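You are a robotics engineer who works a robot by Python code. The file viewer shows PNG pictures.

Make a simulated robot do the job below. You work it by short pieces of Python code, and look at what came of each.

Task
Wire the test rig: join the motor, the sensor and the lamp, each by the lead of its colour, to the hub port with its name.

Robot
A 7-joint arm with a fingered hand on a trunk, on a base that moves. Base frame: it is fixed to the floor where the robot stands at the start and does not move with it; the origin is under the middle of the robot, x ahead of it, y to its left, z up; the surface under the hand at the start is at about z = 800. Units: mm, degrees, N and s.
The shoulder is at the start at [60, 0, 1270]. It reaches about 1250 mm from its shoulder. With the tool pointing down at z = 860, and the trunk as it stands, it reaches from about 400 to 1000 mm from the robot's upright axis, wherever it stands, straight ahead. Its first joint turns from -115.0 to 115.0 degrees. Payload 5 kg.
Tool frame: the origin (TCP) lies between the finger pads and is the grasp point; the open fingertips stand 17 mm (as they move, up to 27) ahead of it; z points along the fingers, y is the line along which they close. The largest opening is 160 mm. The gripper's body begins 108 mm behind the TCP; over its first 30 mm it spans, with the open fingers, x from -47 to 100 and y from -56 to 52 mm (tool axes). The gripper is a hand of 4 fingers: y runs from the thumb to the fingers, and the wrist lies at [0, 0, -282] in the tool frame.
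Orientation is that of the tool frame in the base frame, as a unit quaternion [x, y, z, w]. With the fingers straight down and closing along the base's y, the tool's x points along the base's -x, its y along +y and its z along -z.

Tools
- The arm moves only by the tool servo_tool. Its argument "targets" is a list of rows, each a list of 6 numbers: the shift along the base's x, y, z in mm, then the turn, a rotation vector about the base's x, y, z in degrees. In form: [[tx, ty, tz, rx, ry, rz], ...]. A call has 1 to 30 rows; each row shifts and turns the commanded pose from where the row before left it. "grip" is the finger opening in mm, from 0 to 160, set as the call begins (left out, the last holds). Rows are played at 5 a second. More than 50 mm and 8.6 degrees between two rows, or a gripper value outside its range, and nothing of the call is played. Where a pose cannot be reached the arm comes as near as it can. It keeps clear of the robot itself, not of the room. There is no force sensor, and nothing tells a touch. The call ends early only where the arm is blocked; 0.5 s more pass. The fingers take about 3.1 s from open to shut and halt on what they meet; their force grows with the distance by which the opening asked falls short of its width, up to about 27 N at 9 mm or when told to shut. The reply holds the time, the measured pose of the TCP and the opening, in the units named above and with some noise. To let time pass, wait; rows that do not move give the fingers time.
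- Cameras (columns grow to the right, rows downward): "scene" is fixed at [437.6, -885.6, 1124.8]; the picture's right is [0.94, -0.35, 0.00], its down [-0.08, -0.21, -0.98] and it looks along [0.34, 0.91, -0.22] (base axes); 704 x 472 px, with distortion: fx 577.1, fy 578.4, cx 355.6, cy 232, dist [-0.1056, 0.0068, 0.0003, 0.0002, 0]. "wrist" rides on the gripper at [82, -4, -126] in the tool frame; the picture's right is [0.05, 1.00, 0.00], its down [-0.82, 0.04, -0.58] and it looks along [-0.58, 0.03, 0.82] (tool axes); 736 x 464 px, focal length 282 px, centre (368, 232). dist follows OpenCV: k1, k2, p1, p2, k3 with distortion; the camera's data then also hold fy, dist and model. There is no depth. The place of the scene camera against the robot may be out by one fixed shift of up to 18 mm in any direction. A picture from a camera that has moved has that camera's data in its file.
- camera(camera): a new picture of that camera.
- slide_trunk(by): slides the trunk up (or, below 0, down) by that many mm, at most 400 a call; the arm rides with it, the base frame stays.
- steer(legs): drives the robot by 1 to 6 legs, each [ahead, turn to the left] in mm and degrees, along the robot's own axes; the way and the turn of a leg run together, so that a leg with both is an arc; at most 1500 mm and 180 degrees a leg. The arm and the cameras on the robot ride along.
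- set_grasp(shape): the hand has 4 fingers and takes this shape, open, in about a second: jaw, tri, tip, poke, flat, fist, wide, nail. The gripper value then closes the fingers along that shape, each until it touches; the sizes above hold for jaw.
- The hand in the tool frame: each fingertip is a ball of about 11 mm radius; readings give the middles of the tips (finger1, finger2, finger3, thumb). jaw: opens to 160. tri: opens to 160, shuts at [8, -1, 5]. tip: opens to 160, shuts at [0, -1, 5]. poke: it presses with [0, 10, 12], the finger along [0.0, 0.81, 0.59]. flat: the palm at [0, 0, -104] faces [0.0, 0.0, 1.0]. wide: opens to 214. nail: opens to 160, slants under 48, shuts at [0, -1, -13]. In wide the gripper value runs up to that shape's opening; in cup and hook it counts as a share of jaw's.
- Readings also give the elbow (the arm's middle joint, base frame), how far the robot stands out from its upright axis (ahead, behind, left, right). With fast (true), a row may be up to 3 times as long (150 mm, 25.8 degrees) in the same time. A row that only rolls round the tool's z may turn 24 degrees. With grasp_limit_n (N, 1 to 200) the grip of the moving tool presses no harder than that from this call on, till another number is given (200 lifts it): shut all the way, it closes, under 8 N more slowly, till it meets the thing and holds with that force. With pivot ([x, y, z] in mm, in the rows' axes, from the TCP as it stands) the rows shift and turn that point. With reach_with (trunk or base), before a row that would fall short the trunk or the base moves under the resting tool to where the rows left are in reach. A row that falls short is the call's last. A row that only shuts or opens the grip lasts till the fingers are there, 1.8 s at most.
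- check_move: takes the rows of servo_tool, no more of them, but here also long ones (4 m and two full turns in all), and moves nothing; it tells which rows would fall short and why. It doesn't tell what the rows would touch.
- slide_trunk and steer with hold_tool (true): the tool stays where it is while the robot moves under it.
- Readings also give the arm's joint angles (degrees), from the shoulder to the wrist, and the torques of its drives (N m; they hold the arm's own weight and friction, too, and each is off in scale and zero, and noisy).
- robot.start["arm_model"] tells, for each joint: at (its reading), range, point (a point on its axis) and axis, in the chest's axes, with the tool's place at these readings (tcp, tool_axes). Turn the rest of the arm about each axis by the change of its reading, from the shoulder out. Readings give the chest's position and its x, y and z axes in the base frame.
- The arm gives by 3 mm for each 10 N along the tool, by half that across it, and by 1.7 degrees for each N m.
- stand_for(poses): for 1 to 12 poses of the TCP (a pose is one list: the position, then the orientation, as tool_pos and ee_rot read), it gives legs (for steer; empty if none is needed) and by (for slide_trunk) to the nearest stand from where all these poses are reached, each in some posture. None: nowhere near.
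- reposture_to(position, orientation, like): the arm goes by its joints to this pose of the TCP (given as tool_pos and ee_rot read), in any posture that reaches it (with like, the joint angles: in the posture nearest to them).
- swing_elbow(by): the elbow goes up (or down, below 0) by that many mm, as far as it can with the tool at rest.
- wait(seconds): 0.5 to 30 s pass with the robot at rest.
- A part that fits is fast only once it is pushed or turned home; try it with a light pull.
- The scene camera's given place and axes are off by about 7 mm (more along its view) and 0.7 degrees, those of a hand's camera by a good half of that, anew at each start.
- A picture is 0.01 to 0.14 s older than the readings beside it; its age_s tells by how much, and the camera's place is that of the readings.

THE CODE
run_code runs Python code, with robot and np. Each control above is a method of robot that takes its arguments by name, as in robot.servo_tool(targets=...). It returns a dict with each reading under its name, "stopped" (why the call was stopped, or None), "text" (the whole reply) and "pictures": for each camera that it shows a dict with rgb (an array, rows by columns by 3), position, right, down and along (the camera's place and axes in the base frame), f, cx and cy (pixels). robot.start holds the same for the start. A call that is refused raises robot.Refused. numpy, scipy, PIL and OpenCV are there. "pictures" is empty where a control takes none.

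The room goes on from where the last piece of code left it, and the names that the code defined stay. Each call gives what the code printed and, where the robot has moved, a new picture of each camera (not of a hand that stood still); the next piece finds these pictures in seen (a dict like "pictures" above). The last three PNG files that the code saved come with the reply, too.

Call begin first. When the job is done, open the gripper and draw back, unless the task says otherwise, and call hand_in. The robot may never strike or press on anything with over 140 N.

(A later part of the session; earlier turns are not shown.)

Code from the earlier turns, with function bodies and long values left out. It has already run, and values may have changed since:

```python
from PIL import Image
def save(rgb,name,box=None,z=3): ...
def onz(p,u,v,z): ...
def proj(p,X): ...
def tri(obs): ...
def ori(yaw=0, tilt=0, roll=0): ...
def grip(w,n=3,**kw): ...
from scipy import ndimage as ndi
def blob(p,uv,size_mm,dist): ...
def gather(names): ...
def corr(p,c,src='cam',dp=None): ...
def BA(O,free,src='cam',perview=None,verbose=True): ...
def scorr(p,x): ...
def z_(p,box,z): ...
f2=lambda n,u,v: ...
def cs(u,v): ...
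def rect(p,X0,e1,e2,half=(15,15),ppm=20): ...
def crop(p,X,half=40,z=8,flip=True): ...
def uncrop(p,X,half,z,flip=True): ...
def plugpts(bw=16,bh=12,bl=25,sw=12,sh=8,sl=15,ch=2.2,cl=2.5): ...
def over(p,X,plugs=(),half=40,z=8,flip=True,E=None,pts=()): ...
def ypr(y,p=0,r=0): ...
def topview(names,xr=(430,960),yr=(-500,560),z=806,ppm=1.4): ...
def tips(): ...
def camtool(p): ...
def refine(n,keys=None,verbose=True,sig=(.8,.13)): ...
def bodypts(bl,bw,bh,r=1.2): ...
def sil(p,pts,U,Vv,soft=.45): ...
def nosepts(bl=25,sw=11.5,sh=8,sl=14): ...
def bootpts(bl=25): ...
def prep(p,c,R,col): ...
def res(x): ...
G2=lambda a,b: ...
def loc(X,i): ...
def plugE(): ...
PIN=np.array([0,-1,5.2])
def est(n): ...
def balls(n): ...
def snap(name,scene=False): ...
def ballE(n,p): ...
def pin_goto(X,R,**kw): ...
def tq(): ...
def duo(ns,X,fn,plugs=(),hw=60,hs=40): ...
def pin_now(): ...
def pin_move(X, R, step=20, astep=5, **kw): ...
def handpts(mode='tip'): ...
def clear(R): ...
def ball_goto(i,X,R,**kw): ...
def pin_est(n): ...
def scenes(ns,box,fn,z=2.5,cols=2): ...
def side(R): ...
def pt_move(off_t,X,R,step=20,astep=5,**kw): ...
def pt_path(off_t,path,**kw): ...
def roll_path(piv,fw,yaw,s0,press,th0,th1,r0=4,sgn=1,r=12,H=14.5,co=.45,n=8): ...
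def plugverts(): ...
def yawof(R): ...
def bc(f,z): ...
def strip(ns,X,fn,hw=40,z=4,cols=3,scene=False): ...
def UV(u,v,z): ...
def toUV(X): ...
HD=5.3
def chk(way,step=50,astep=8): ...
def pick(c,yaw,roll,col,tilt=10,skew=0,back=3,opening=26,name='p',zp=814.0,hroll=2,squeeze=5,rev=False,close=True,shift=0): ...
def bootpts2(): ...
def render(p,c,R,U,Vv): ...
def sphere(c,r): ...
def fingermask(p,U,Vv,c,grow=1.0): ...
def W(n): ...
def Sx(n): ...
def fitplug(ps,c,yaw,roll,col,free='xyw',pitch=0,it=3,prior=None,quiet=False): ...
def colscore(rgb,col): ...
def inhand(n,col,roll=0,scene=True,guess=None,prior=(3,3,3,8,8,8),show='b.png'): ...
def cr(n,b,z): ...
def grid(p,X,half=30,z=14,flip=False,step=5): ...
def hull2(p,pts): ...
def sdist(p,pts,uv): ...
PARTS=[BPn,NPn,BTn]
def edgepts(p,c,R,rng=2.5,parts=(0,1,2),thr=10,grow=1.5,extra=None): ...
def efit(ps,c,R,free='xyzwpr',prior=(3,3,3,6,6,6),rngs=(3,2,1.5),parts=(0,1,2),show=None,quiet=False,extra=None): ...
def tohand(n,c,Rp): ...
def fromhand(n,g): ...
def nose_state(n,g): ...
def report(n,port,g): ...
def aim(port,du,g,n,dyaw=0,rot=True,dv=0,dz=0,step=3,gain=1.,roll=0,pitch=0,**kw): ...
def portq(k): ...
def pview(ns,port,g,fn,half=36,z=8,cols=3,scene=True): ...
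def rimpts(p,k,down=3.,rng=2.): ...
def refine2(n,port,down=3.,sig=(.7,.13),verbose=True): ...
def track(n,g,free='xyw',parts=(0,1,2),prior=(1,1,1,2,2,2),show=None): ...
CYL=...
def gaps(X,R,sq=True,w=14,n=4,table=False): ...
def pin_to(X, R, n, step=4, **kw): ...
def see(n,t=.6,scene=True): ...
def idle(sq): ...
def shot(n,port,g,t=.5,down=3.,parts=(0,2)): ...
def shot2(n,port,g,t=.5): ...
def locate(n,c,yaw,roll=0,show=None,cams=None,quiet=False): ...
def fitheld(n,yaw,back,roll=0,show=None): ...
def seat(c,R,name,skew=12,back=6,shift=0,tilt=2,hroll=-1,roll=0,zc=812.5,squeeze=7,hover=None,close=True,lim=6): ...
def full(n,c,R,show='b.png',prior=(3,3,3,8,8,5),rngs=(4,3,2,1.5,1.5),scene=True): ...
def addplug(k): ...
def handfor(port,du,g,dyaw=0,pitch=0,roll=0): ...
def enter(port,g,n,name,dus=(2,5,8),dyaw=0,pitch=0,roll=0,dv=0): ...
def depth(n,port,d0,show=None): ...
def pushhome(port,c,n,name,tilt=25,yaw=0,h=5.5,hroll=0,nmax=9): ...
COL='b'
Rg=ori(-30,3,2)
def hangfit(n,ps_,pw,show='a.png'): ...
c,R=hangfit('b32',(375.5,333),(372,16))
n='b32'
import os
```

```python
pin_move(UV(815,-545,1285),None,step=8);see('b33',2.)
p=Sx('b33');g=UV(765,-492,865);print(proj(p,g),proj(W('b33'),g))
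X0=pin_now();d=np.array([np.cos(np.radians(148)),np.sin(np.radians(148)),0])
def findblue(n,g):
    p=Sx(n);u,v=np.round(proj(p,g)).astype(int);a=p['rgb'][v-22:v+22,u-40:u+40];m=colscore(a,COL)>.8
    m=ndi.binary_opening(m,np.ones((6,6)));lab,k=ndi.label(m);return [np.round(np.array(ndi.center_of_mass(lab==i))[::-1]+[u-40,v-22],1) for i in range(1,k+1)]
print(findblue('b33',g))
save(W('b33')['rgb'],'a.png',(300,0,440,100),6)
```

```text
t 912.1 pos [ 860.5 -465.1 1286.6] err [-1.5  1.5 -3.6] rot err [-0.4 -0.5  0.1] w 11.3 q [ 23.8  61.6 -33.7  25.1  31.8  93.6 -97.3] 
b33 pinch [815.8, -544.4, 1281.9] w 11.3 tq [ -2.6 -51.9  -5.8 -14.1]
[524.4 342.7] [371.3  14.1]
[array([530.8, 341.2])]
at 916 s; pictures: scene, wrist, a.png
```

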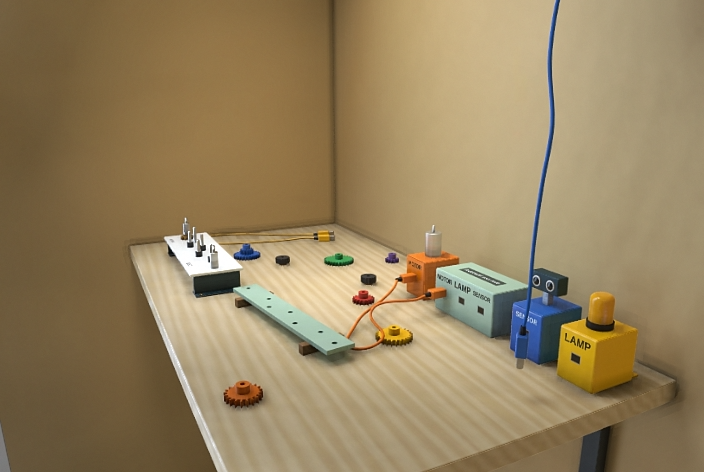

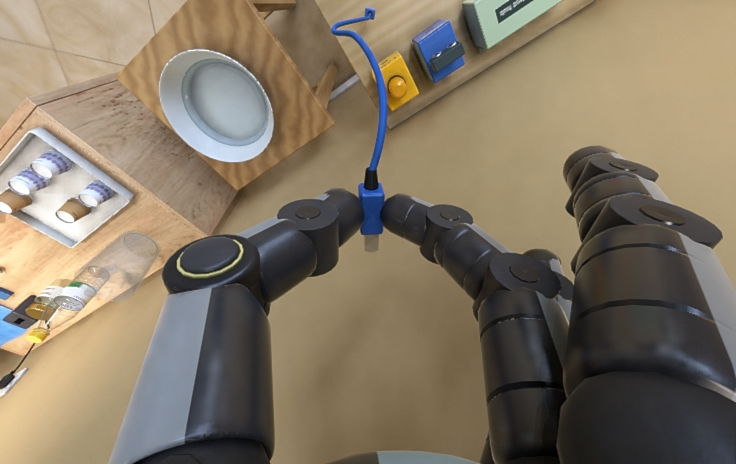

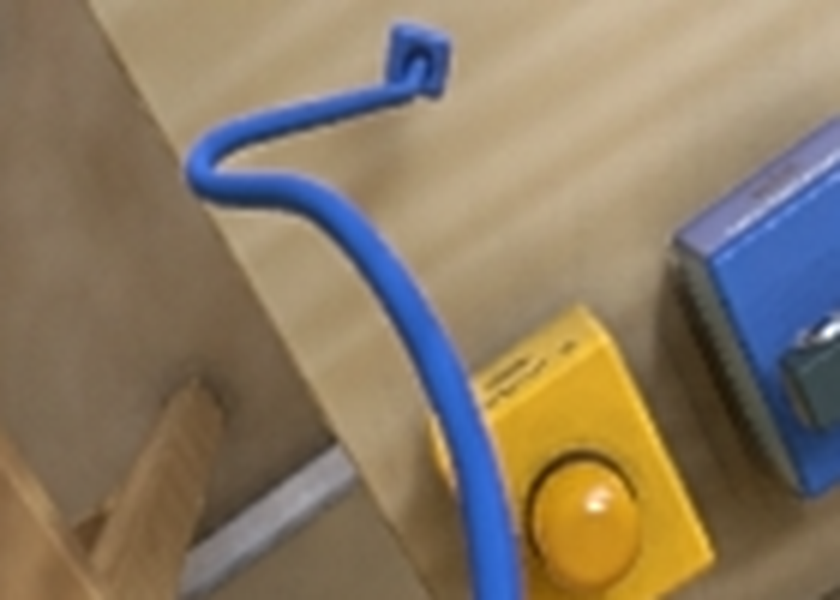

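```python
c,R=hangfit('b33',(521.5,345),(370,13.5),'c.png')
nz=R.apply([0,0,1]);dz=c[2]-26.5-803
pin_move(X0+[0,0,-dz],None,step=5);see('b34',.5)
pin_move(X0+d*50+[0,0,-dz-12],None,step=5);see('b35',.5)
pin_move(X0+d*100+[0,0,-dz-42],None,step=6);see('b36',.5)
pin_move(X0+d*140+[0,0,-dz-68],None,step=6);see('b37',.5)
scenes(['b34','b35','b36','b37'],(450,320,570,420),'a.png',z=5)
```

```text
tri [ 762.4 -492.3  862.8] [1.3, 1.3]
[(0.248, 177, 141), (0.248, 177, 141), (0.259, 176, 144), (0.261, 121, 49), (0.262, 120, 49), (0.262, 120, 49), (0.267, 121, 50), (0.298, 117, 62), (0.341, 177, 141)]
centre [ 759.1 -492.3  864.1] nose z 837.554703124463
t 917.7 pos [ 861.  -465.9 1253. ] err [-1.   0.7 -2.7] rot err [-0.4 -0.5  0.1] w 11.3 q [ 22.   60.5 -33.4  32.3  31.1  88.3 -99.2] 
b34 pinch [814.1, -544.5, 1248.7] w 11.3 tq [ -2.4 -52.9  -7.3 -15.1]
t 921.4 pos [ 817.8 -439.2 1241.3] err [-1.8  0.9 -2.4] rot err [-0.2 -0.1  0.3] w 11.3 q [  15.1   51.9  -36.7   53.5   31.    79.3 -104.6] 
b35 pinch [773.8, -513.7, 1237.7] w 11.3 tq [ -1.7 -47.3  -9.9 -14.5]
t 924.9 pos [ 775.5 -412.6 1210. ] err [-1.7  1.  -3.7] rot err [-0.2 -0.1  0.3] w 11.3 q [  10.3   46.5  -37.8   69.1   30.6   70.7 -108.1] 
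b36 pinch [734.7, -482.6, 1207.2] w 11.3 tq [ -3.2 -45.  -10.4 -13.9]
t 927.8 pos [ 741.  -392.4 1184.5] err [-2.3 -0.  -3.2] rot err [-0.2 -0.1  0.3] w 11.3 q [   8.    43.1  -37.5   79.1   30.    64.4 -109.9] 
b37 pinch [703.6, -460.1, 1181.2] w 11.3 tq [ -2.1 -41.3  -9.5 -15.4]
at 929 s; pictures: scene, wrist, a.png
```

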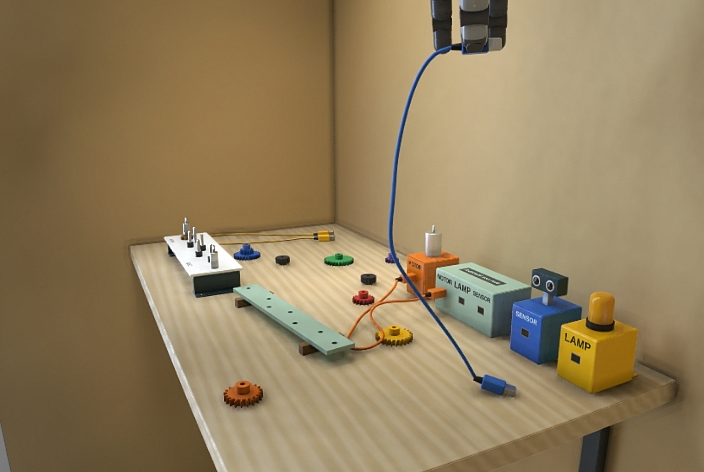

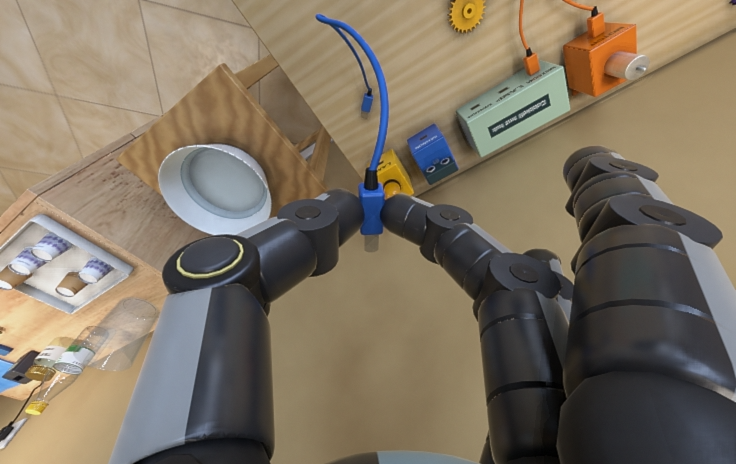

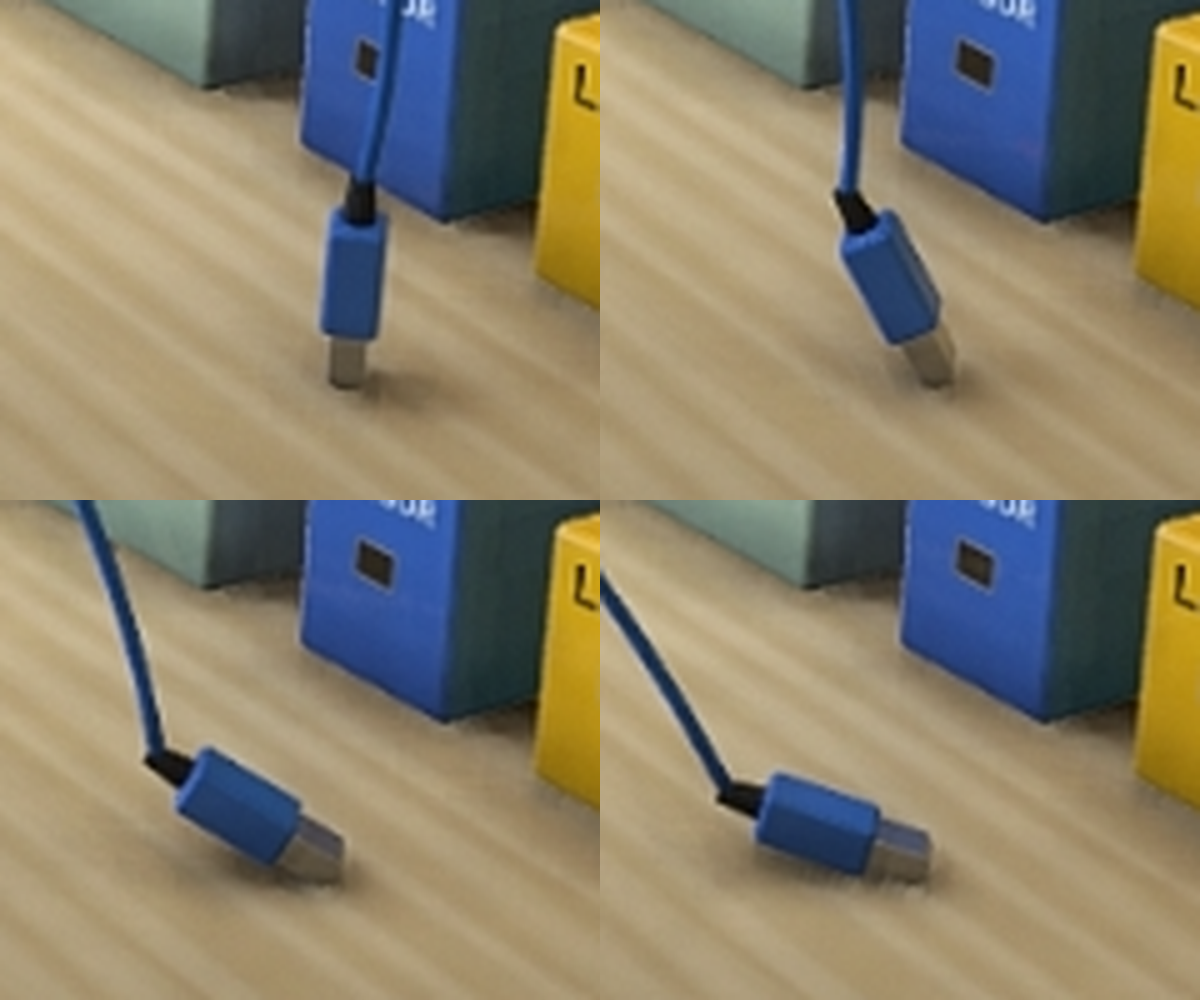

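```python
pin_move(UV(620,-480,1110),None,step=10);see('b38',.5)
pin_move(UV(540,-495,990),None,step=12);see('b39',.5)
pin_move(UV(515,-500,890),None,step=12);see('b40',.5)
scenes(['b38','b39','b40'],(200,270,560,472),'a.png',z=2.4,cols=2)
```

```text
t 931.5 pos [ 661.1 -420.8 1114. ] err [-0.8 -1.  -1.2] rot err [-0.2 -0.1  0.3] w 11.3 q [  11.4   41.4  -35.9   92.1   31.9   53.8 -119. ] 
b38 pinch [619.7, -479.9, 1109.7] w 11.3 tq [ -2.3 -38.1  -9.5 -12.7]
t 935.3 pos [ 583.5 -441.1  994.4] err [-0.1  1.1 -0.8] rot err [-0.2 -0.1  0.3] w 11.3 q [  18.3   45.5  -31.2  102.2   38.9   40.6 -131.7] 
b39 pinch [542.2, -493.4, 988.0] w 11.3 tq [ -1.7 -40.1  -9.9 -11.3]
t 938.0 pos [ 557.6 -448.4  894.8] err [-1.5  1.1 -0.4] rot err [-0.3 -0.3  0.1] w 11.4 q [  25.    52.   -24.   103.6   44.    31.4 -138.9] 
b40 pinch [514.8, -499.1, 890.8] w 11.4 tq [ -2.5 -40.8  -8.7  -9. ]
at 939 s; pictures: scene, wrist, a.png
```

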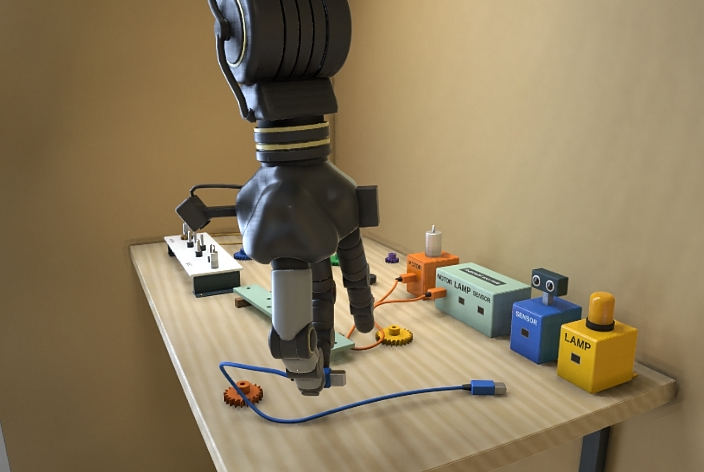

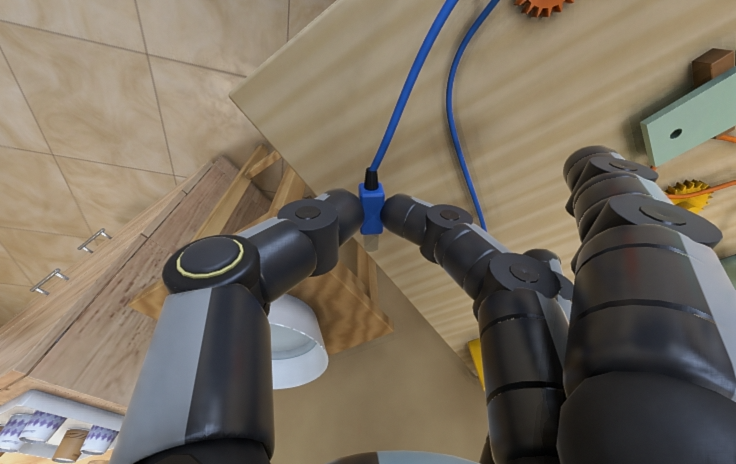

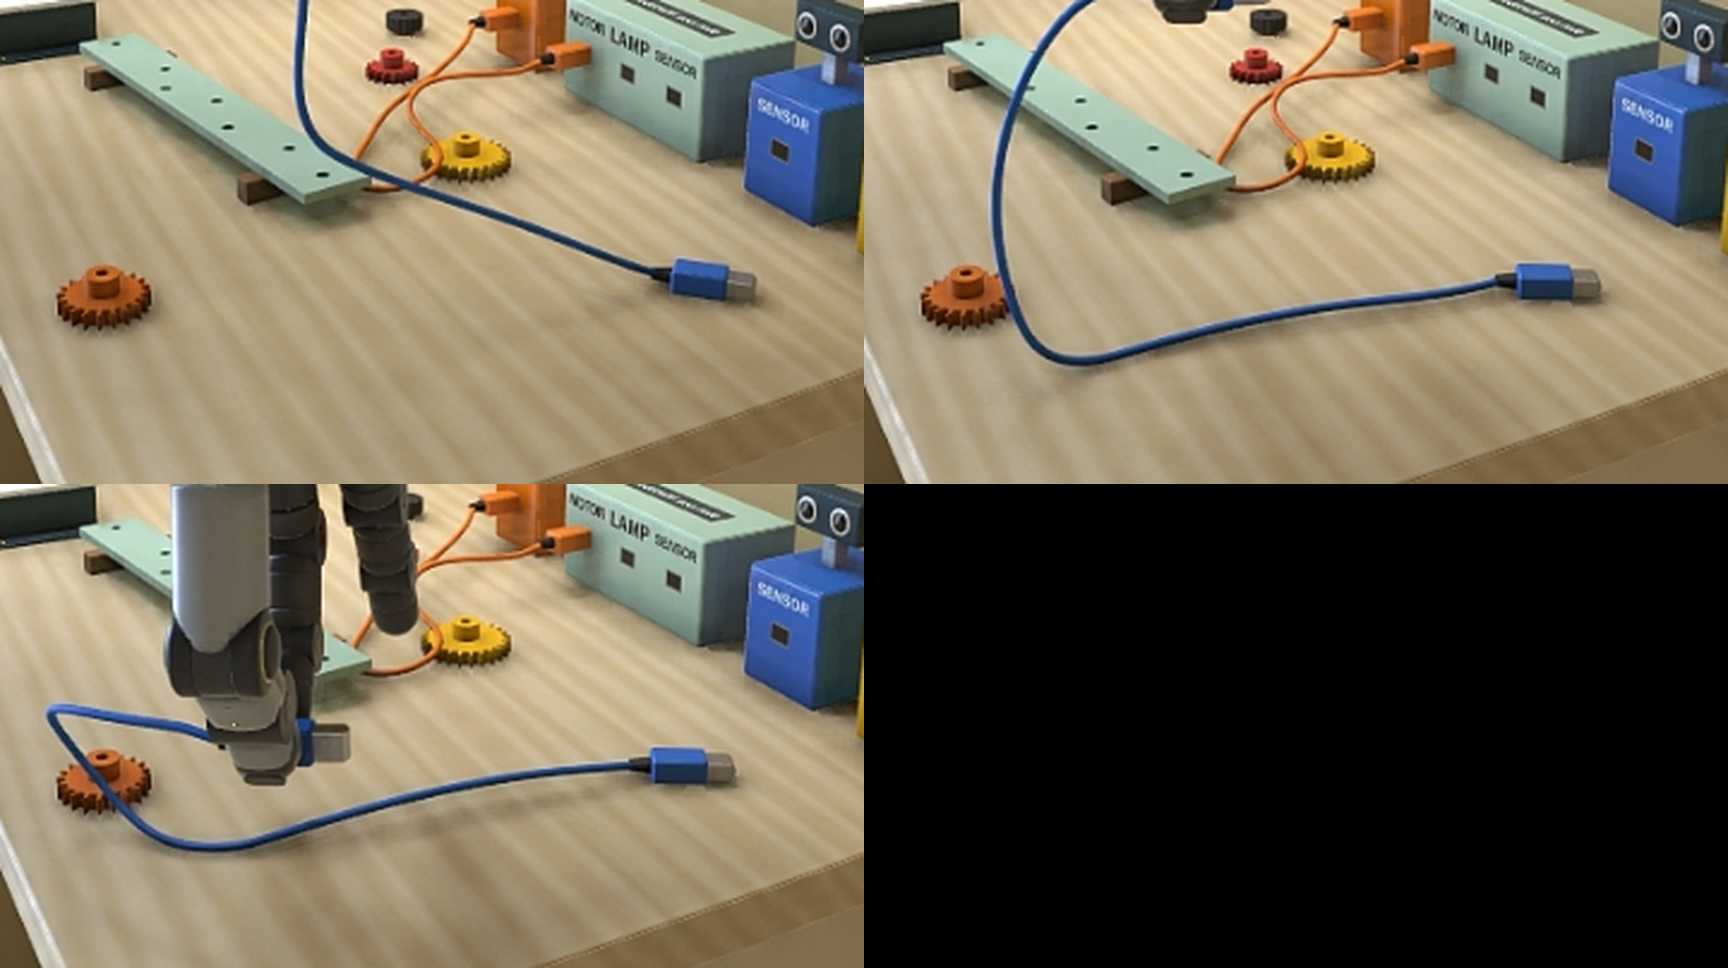

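```python
cb2,Rb2=locate('b40',onz(Sx('b40'),482.5,387,809.2),-22,0,cams=[Sx('b40')])
Rg=ori(-14,3,3)
pin_move(UV(610,-512,860),Rg,step=10);see('b41',.5)
pin_to(UV(615,-512,825),Rg,'b41',step=6);see('b42',.5)
pin_to(UV(615,-512,817),Rg,'b42',step=3);grip(26,5,grasp_limit_n=200);see('b43',.5)
pin_move(pin_now()+[0,0,45],None,step=10);see('b44',1.)
scenes(['b41','b43','b44'],(200,300,560,472),'a.png',z=2.4,cols=2)
```

```text
efit uv [728.99, -468.37, 809.2] ypr [-25.5, 0.0, 0.0] n [124] med 0.21
t 941.2 pos [ 654.2 -453.   864.1] err [-0.4 -0.3 -1.1] rot err [-0.4 -0.4  0. ] w 11.4 q [  23.5   59.9  -22.7   88.7   39.8   38.1 -143.7] 
b41 pinch [611.3, -511.5, 860.7] w 11.4 tq [ -1.2 -46.2  -8.7  -9.7]
t 943.3 pos [ 657.1 -452.6  829. ] err [-1.3  0.3 -0.5] rot err [-0.4 -0.4  0. ] w 11.4 q [  24.6   63.   -20.9   87.    40.1   36.  -143.8] 
b42 pinch [615.1, -511.6, 824.0] w 11.4 tq [ -0.5 -46.9  -7.8  -9.7]
t 944.8 pos [ 657.2 -451.   821.6] err [-1.1  2.3 -1. ] rot err [-0.4 -0.4  0. ] w 11.4 q [  24.8   63.5  -20.5   86.8   40.2   35.6 -143.9] 
t 946.8 pos [ 657.1 -451.   821.7] err [-1.2  2.3 -0.9] rot err [-0.4 -0.4  0. ] w 27.3 q [  24.8   63.5  -20.5   86.8   40.2   35.6 -143.9] 
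b43 pinch [613.5, -510.9, 817.9] w 27.3 tq [ -1.2 -47.   -9.2  -9.8]
t 948.7 pos [ 657.8 -454.1  867.6] err [-0.5 -0.8  0. ] rot err [-0.5 -0.6  0.1] w 27.3 q [  23.7   59.7  -22.4   88.3   39.2   38.2 -143.1] 
b44 pinch [614.0, -512.7, 862.3] w 27.3 tq [ -1.4 -44.9  -8.4 -10.6]
at 950 s; pictures: scene, wrist, a.png
```

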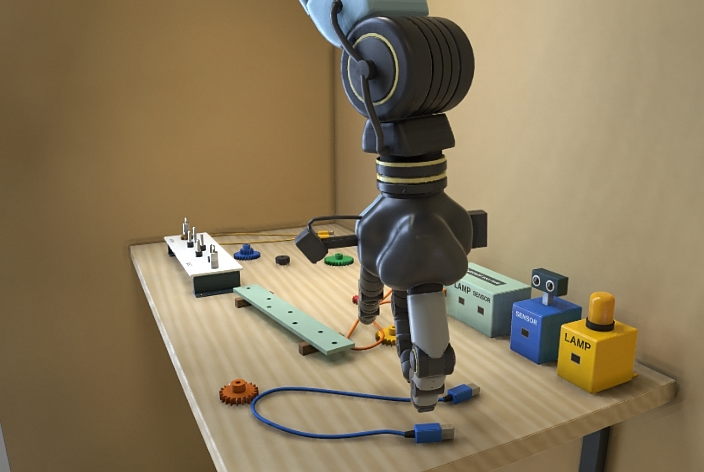

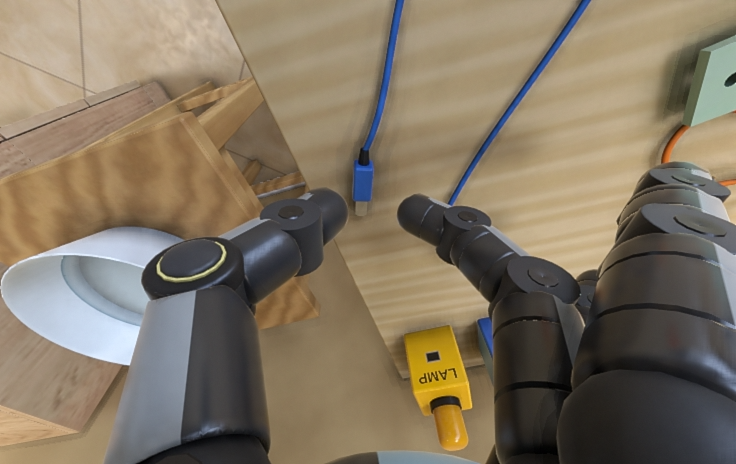

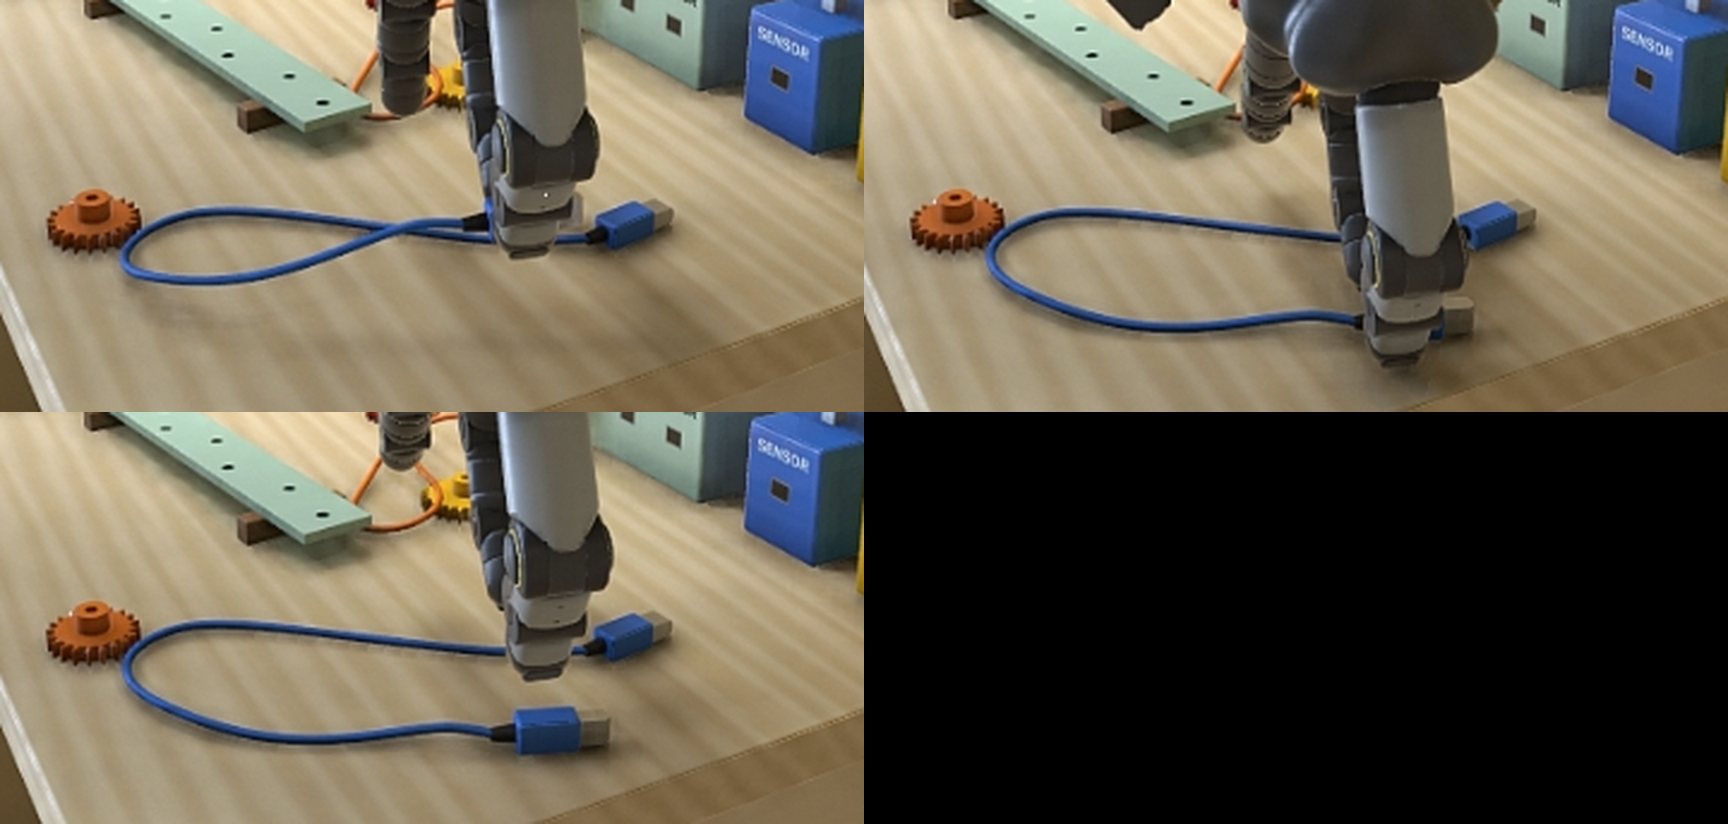

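```python
p=Sx('b44');print(toUV(onz(p,238.5,380.5,823)),toUV(onz(Sx('b40'),242.8,383,823)))
cb2,Rb2=locate('b44',onz(p,460,393.5,809.2),20,0,cams=[p])
Rg=ori(yawof(Rb2)+16,2,-1);X=cb2-side(Rb2)[0]*6;X[2]=845
print(gaps(np.r_[X[:2],814],Rg,True));print(chk([(X+[0,0,25]-Rg.apply(PIN),Rg),(X-[0,0,31]-Rg.apply(PIN),Rg)]))
pin_move(X+[0,0,25],Rg,step=12,astep=6,grip=27);pin_move(X,Rg,step=8);see('b45')
cb2,Rb2=locate('b45',cb2,yawof(Rb2),0,'a.png')
full('b45',cb2,Rb2)
```

```text
[ 482.  -356.1  823. ] [ 484.7 -363.8  823. ]
efit uv [697.16, -468.54, 809.2] ypr [12.2, 0.0, 0.0] n [118] med 0.18
[(20.7, 'iR', 'board0'), (25.1, 'iF', 'board0'), (32.7, 'iRm', 'board0'), (34.5, 'iF', 'ygear')]
every row is in reach
fingertips at the last pose, as now bent (base frame): [[645.0, -307.0, 832.0], [719.0, -381.0, 817.0], [697.0, -278.0, 835.0], [742.0, -423.0, 820.0]]
None
t 951.8 pos [ 731.8 -401.9  874.5] err [ 0.9  0.7 -0.7] rot err [-0.1 -0.1  0. ] w 25.0 q [  25.7   59.5   -9.    82.3   15.    37.3 -160.1] 
t 953.1 pos [ 731.5 -401.6  848.2] err [ 0.6  1.  -2. ] rot err [-0.  -0.2 -0.1] w 25.0 q [  29.2   61.4   -3.5   81.6    7.7   35.2 -155.2] 
b45 pinch [691.5, -468.4, 845.3] w 25.0 tq [ -2.2 -49.6  -5.1 -12.3]
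efit uv [697.19, -468.48, 809.2] ypr [11.3, 0.0, 0.0] n [197] med 0.15
efit uv [697.3, -468.42, 808.99] ypr [11.6, 1.3, -0.9] n [197, 108] med 0.17
pinch in plug [-6.6  0.  36.2] skew 16.4 balls [[-14.0, 24.5, 33.8], [0.9, -23.3, 36.7]]
at 954 s; pictures: scene, wrist, a.png, b.png
```

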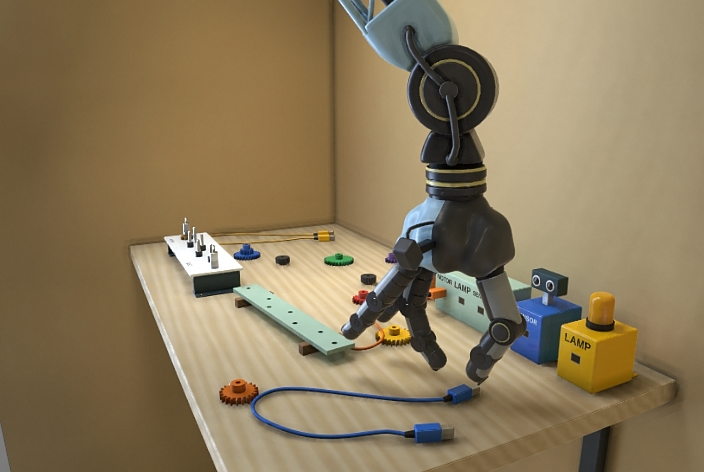

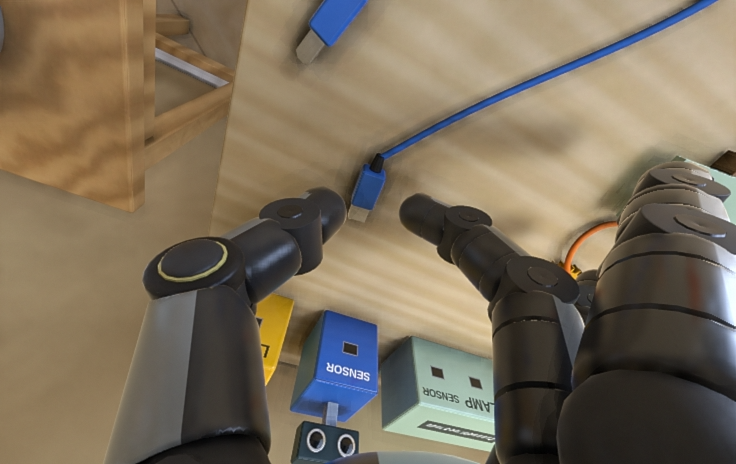

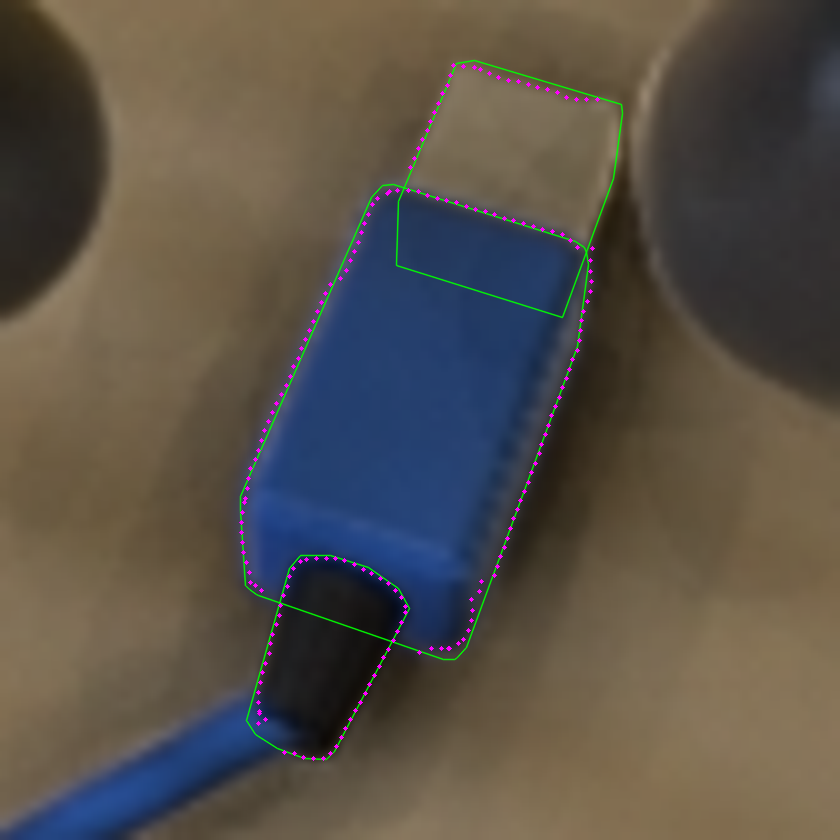

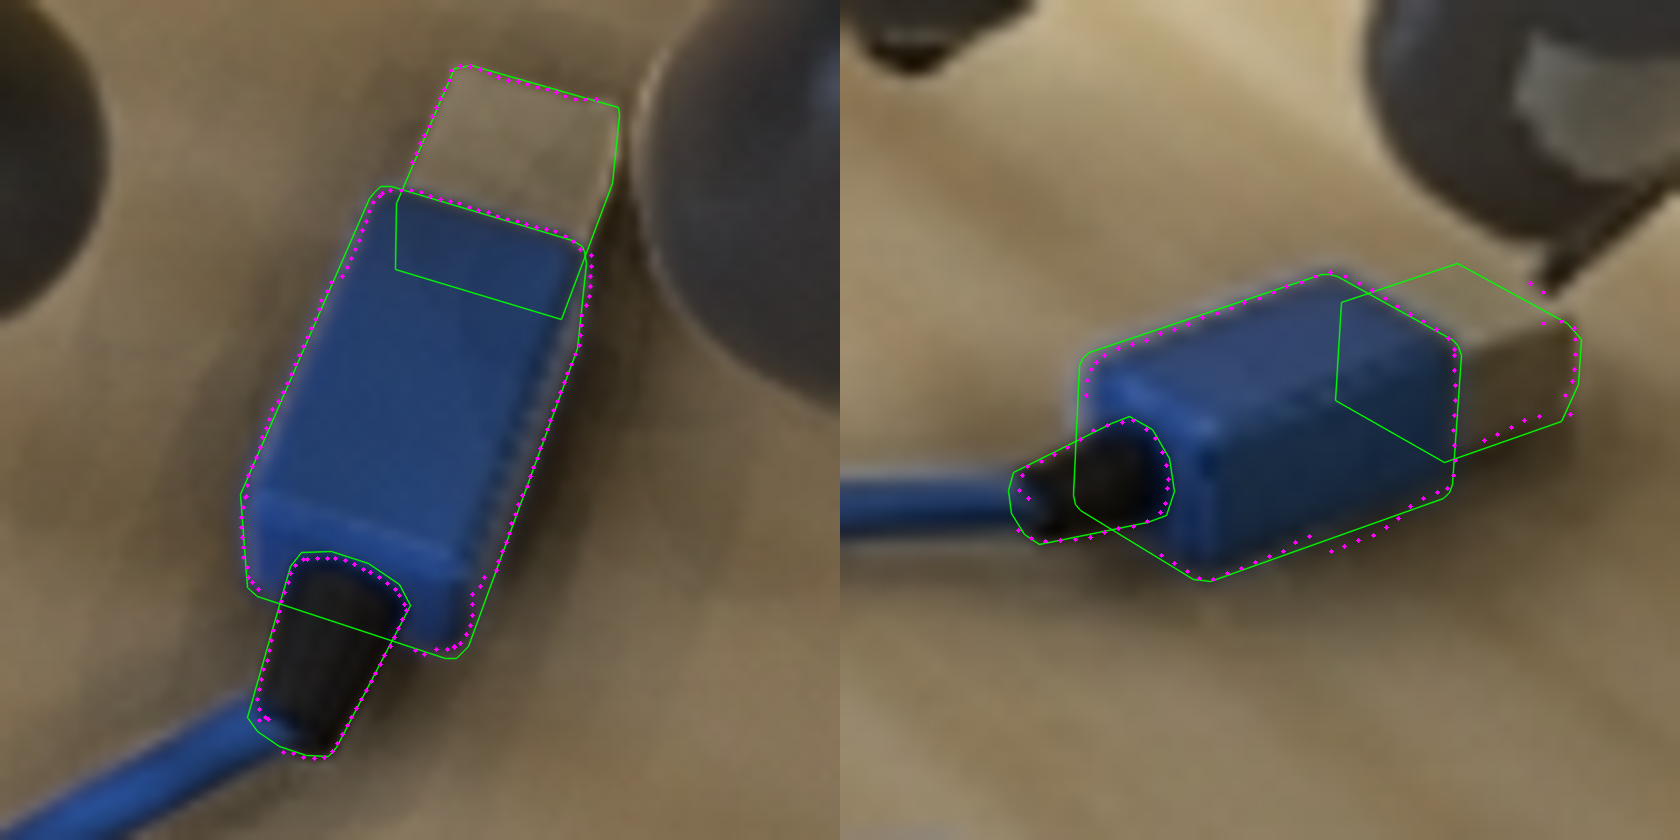

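```python
CYL['ogear']=(482,-356,21,823)
G=seat(cb2,Rb2,'b5',skew=16,back=5.5,shift=0,hover='b45')
G=full('b53',*fromhand('b53',G),show='a.png',prior=(1.5,1.5,1,4,4,3),rngs=(2.5,2,1.5))
```

```text
gaps [(19.2, 'iR', 'board0'), (26.8, 'iF', 'board0'), (31.5, 'iRm', 'board0')]
t 955.1 pos [ 731.6 -403.1  824.7] err [ 0.4  0.  -1.2] rot err [ 0.1 -0.3  0.2] w 25.0 q [  29.4   63.7   -3.3   80.3    7.6   34.2 -154.6] 
b51 pinch [692.0, -469.5, 821.1] w 25.0 tq [ -2.  -47.7  -2.7  -9.7]
efit uv [696.81, -468.62, 809.2] ypr [11.3, 0.0, 0.0] n [233] med 0.16
t 956.7 pos [ 731.3 -402.9  818.1] err [0.8 0.  0.8] rot err [ 0.1 -0.1  0.2] w 26.5 q [  29.5   64.2   -3.1   80.     7.5   33.9 -154.5] 
b52 pinch [691.7, -468.8, 814.4] w 29.5 tq [ -0.9 -44.9  -3.8  -9.8]
efit uv [696.78, -468.67, 809.2] ypr [11.4, 0.0, 0.0] n [240] med 0.14
pinch in plug [-5.1  0.4  5.2]
t 959.1 pos [ 731.1 -402.6  817.6] err [0.6 0.3 0.3] rot err [-0.  -0.2  0.1] w 17.8 q [  29.4   64.2   -3.2   80.2    7.5   33.6 -154.4] 
b53 pinch [692.0, -469.1, 813.7] w 18.1 tq [ -2.7 -44.9  -2.8 -11.3]
[[29.8, 95.2, 3.9], [-1.1, 15.2, 4.9], [-29.3, 99.5, 3.6], [0.3, -20.1, 3.0]]
efit uv [696.68, -468.54, 809.2] ypr [17.2, 0.0, 0.0] n [177] med 0.11
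pinch in plug [-4.7  0.4  4.5] skew 10.3 balls z [813.7 816.3]
efit uv [696.82, -468.5, 809.12] ypr [17.2, 0.6, -0.3] n [175, 33] med 0.12
pinch in plug [-4.9  0.4  4.6] skew 10.3 balls [[-6.7, 16.5, 4.6], [-1.9, -18.5, 7.1]]
at 960 s; pictures: scene, wrist, b.png, a.png
```

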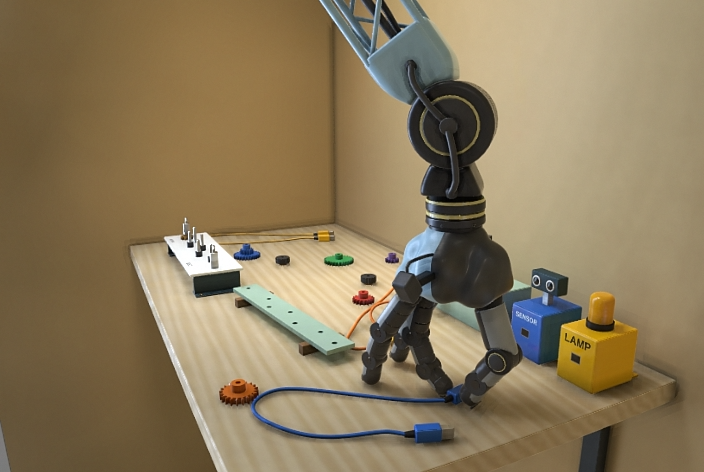

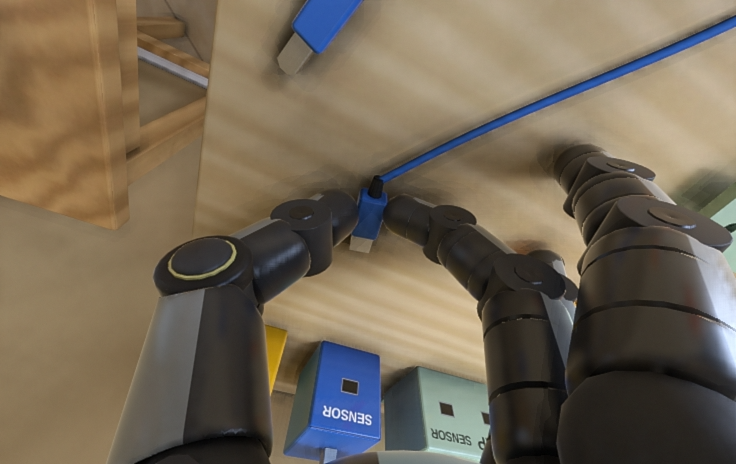

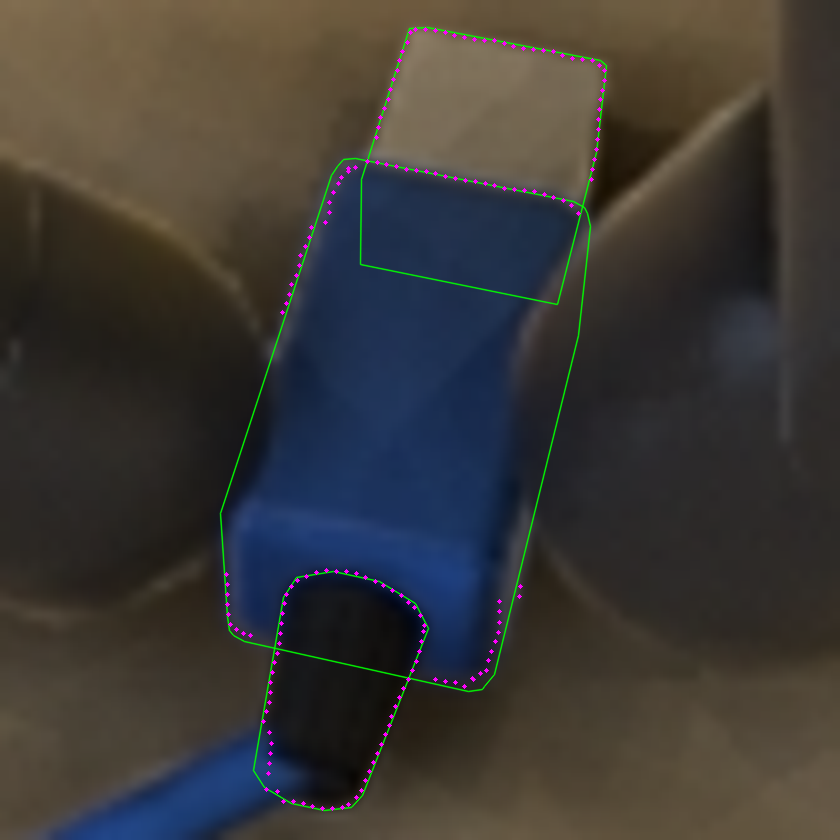

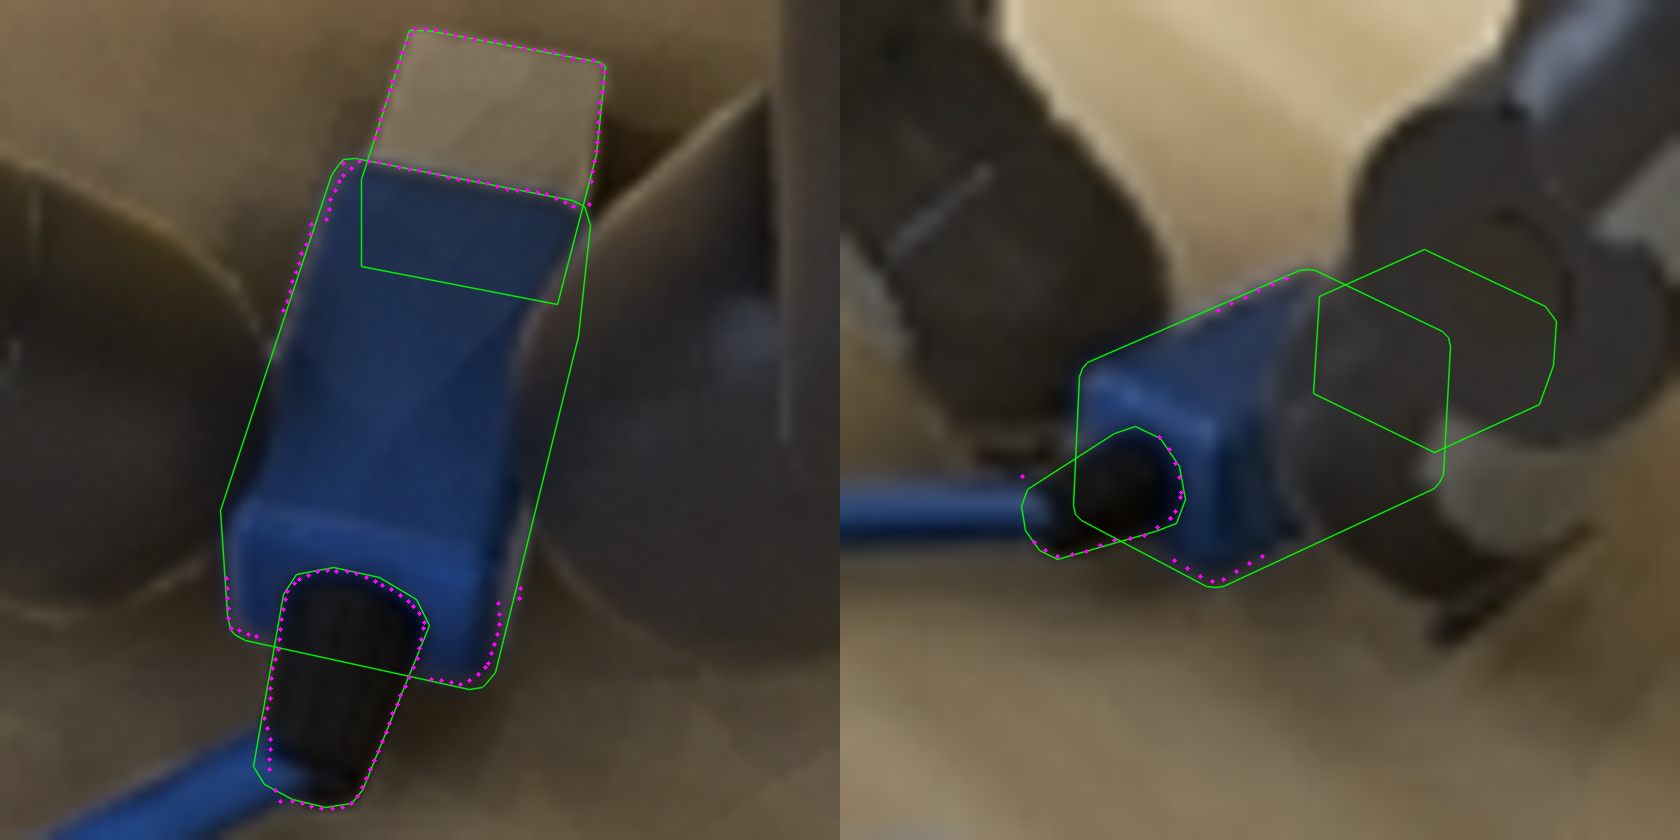

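```python
grip(7,2,grasp_limit_n=10);pin_move(pin_now()+[0,0,12],None,step=4);see('b54',.5)
Rg=ori(HD+10,2,-1)
pin_move(UV(725,-470,890),Rg,step=10);see('b55',.5)
pin_move(UV(700,-465,1040),Rg,step=14);see('b56',.5)
Rg=ori(-25,2,-1)
pin_move(UV(690,-465,1160),Rg,step=12);see('b57',.5)
pin_move(UV(690,-475,1280),Rg,step=8);see('b58',1.5)
scenes(['b55','b56','b57','b58'],(200,270,560,472),'a.png',z=2.4,cols=2)
G57=full('b57',*fromhand('b57',G),prior=(1.5,1.5,1,4,4,3),rngs=(3,2,1.5))
```

```text
t 961.1 pos [ 731.2 -402.8  818.1] err [0.7 0.1 0.8] rot err [-0.1 -0.4  0.2] w 14.6 q [  29.4   64.2   -3.2   80.2    7.5   33.5 -154.4] 
t 962.0 pos [ 730.3 -402.5  828.2] err [-0.2  0.4 -1.1] rot err [ 0.  -0.3  0.4] w 13.6 q [  29.5   63.2   -3.1   80.8    7.3   34.1 -154.3] 
b54 pinch [692.8, -467.5, 823.7] w 13.6 tq [ -2.  -49.3  -5.1 -11.9]
t 964.5 pos [ 765.  -398.9  893.3] err [ 0.2  1.1 -1.9] rot err [ 0.1 -0.5  0.2] w 13.5 q [  26.1   60.    -6.2   77.5    9.8   40.6 -141.9] 
b55 pinch [725.7, -468.6, 888.6] w 13.5 tq [ -2.9 -50.2  -5.7 -12.8]
t 967.9 pos [ 739.  -394.3 1042.5] err [-0.5  3.1 -2.7] rot err [ 0.1 -0.5  0.2] w 13.5 q [  26.    46.5   -7.2   83.3    8.4   48.2 -141.8] 
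b56 pinch [701.1, -462.1, 1037.6] w 13.2 tq [ -3.2 -44.6  -4.8 -14.4]
t 971.4 pos [ 731.6 -396.4 1162.4] err [ 1.3  1.8 -2.8] rot err [-0.2 -0.2  0.1] w 13.2 q [  18.    40.   -19.5   80.8   13.5   59.  -104.8] 
b57 pinch [692.1, -464.1, 1159.1] w 13.2 tq [ -1.2 -42.5  -6.1 -16.9]
t 975.8 pos [ 733.1 -407.  1283. ] err [ 1.9  1.2 -2.2] rot err [-0.2 -0.2  0.1] w 13.2 q [  18.7   36.2  -20.6   71.8   11.8   71.7 -104. ] 
b58 pinch [692.1, -474.5, 1279.2] w 13.2 tq [ -3.  -41.3  -7.8 -17.8]
efit uv [696.1, -467.29, 1152.91] ypr [-32.9, 0.3, 4.6] n [167, 92] med 0.18
pinch in plug [-5.2  0.5  6.1] skew 8.2 balls [[-7.1, 14.5, 5.6], [-3.0, -17.6, 8.6]]
at 980 s; pictures: scene, wrist, a.png, b.png
```

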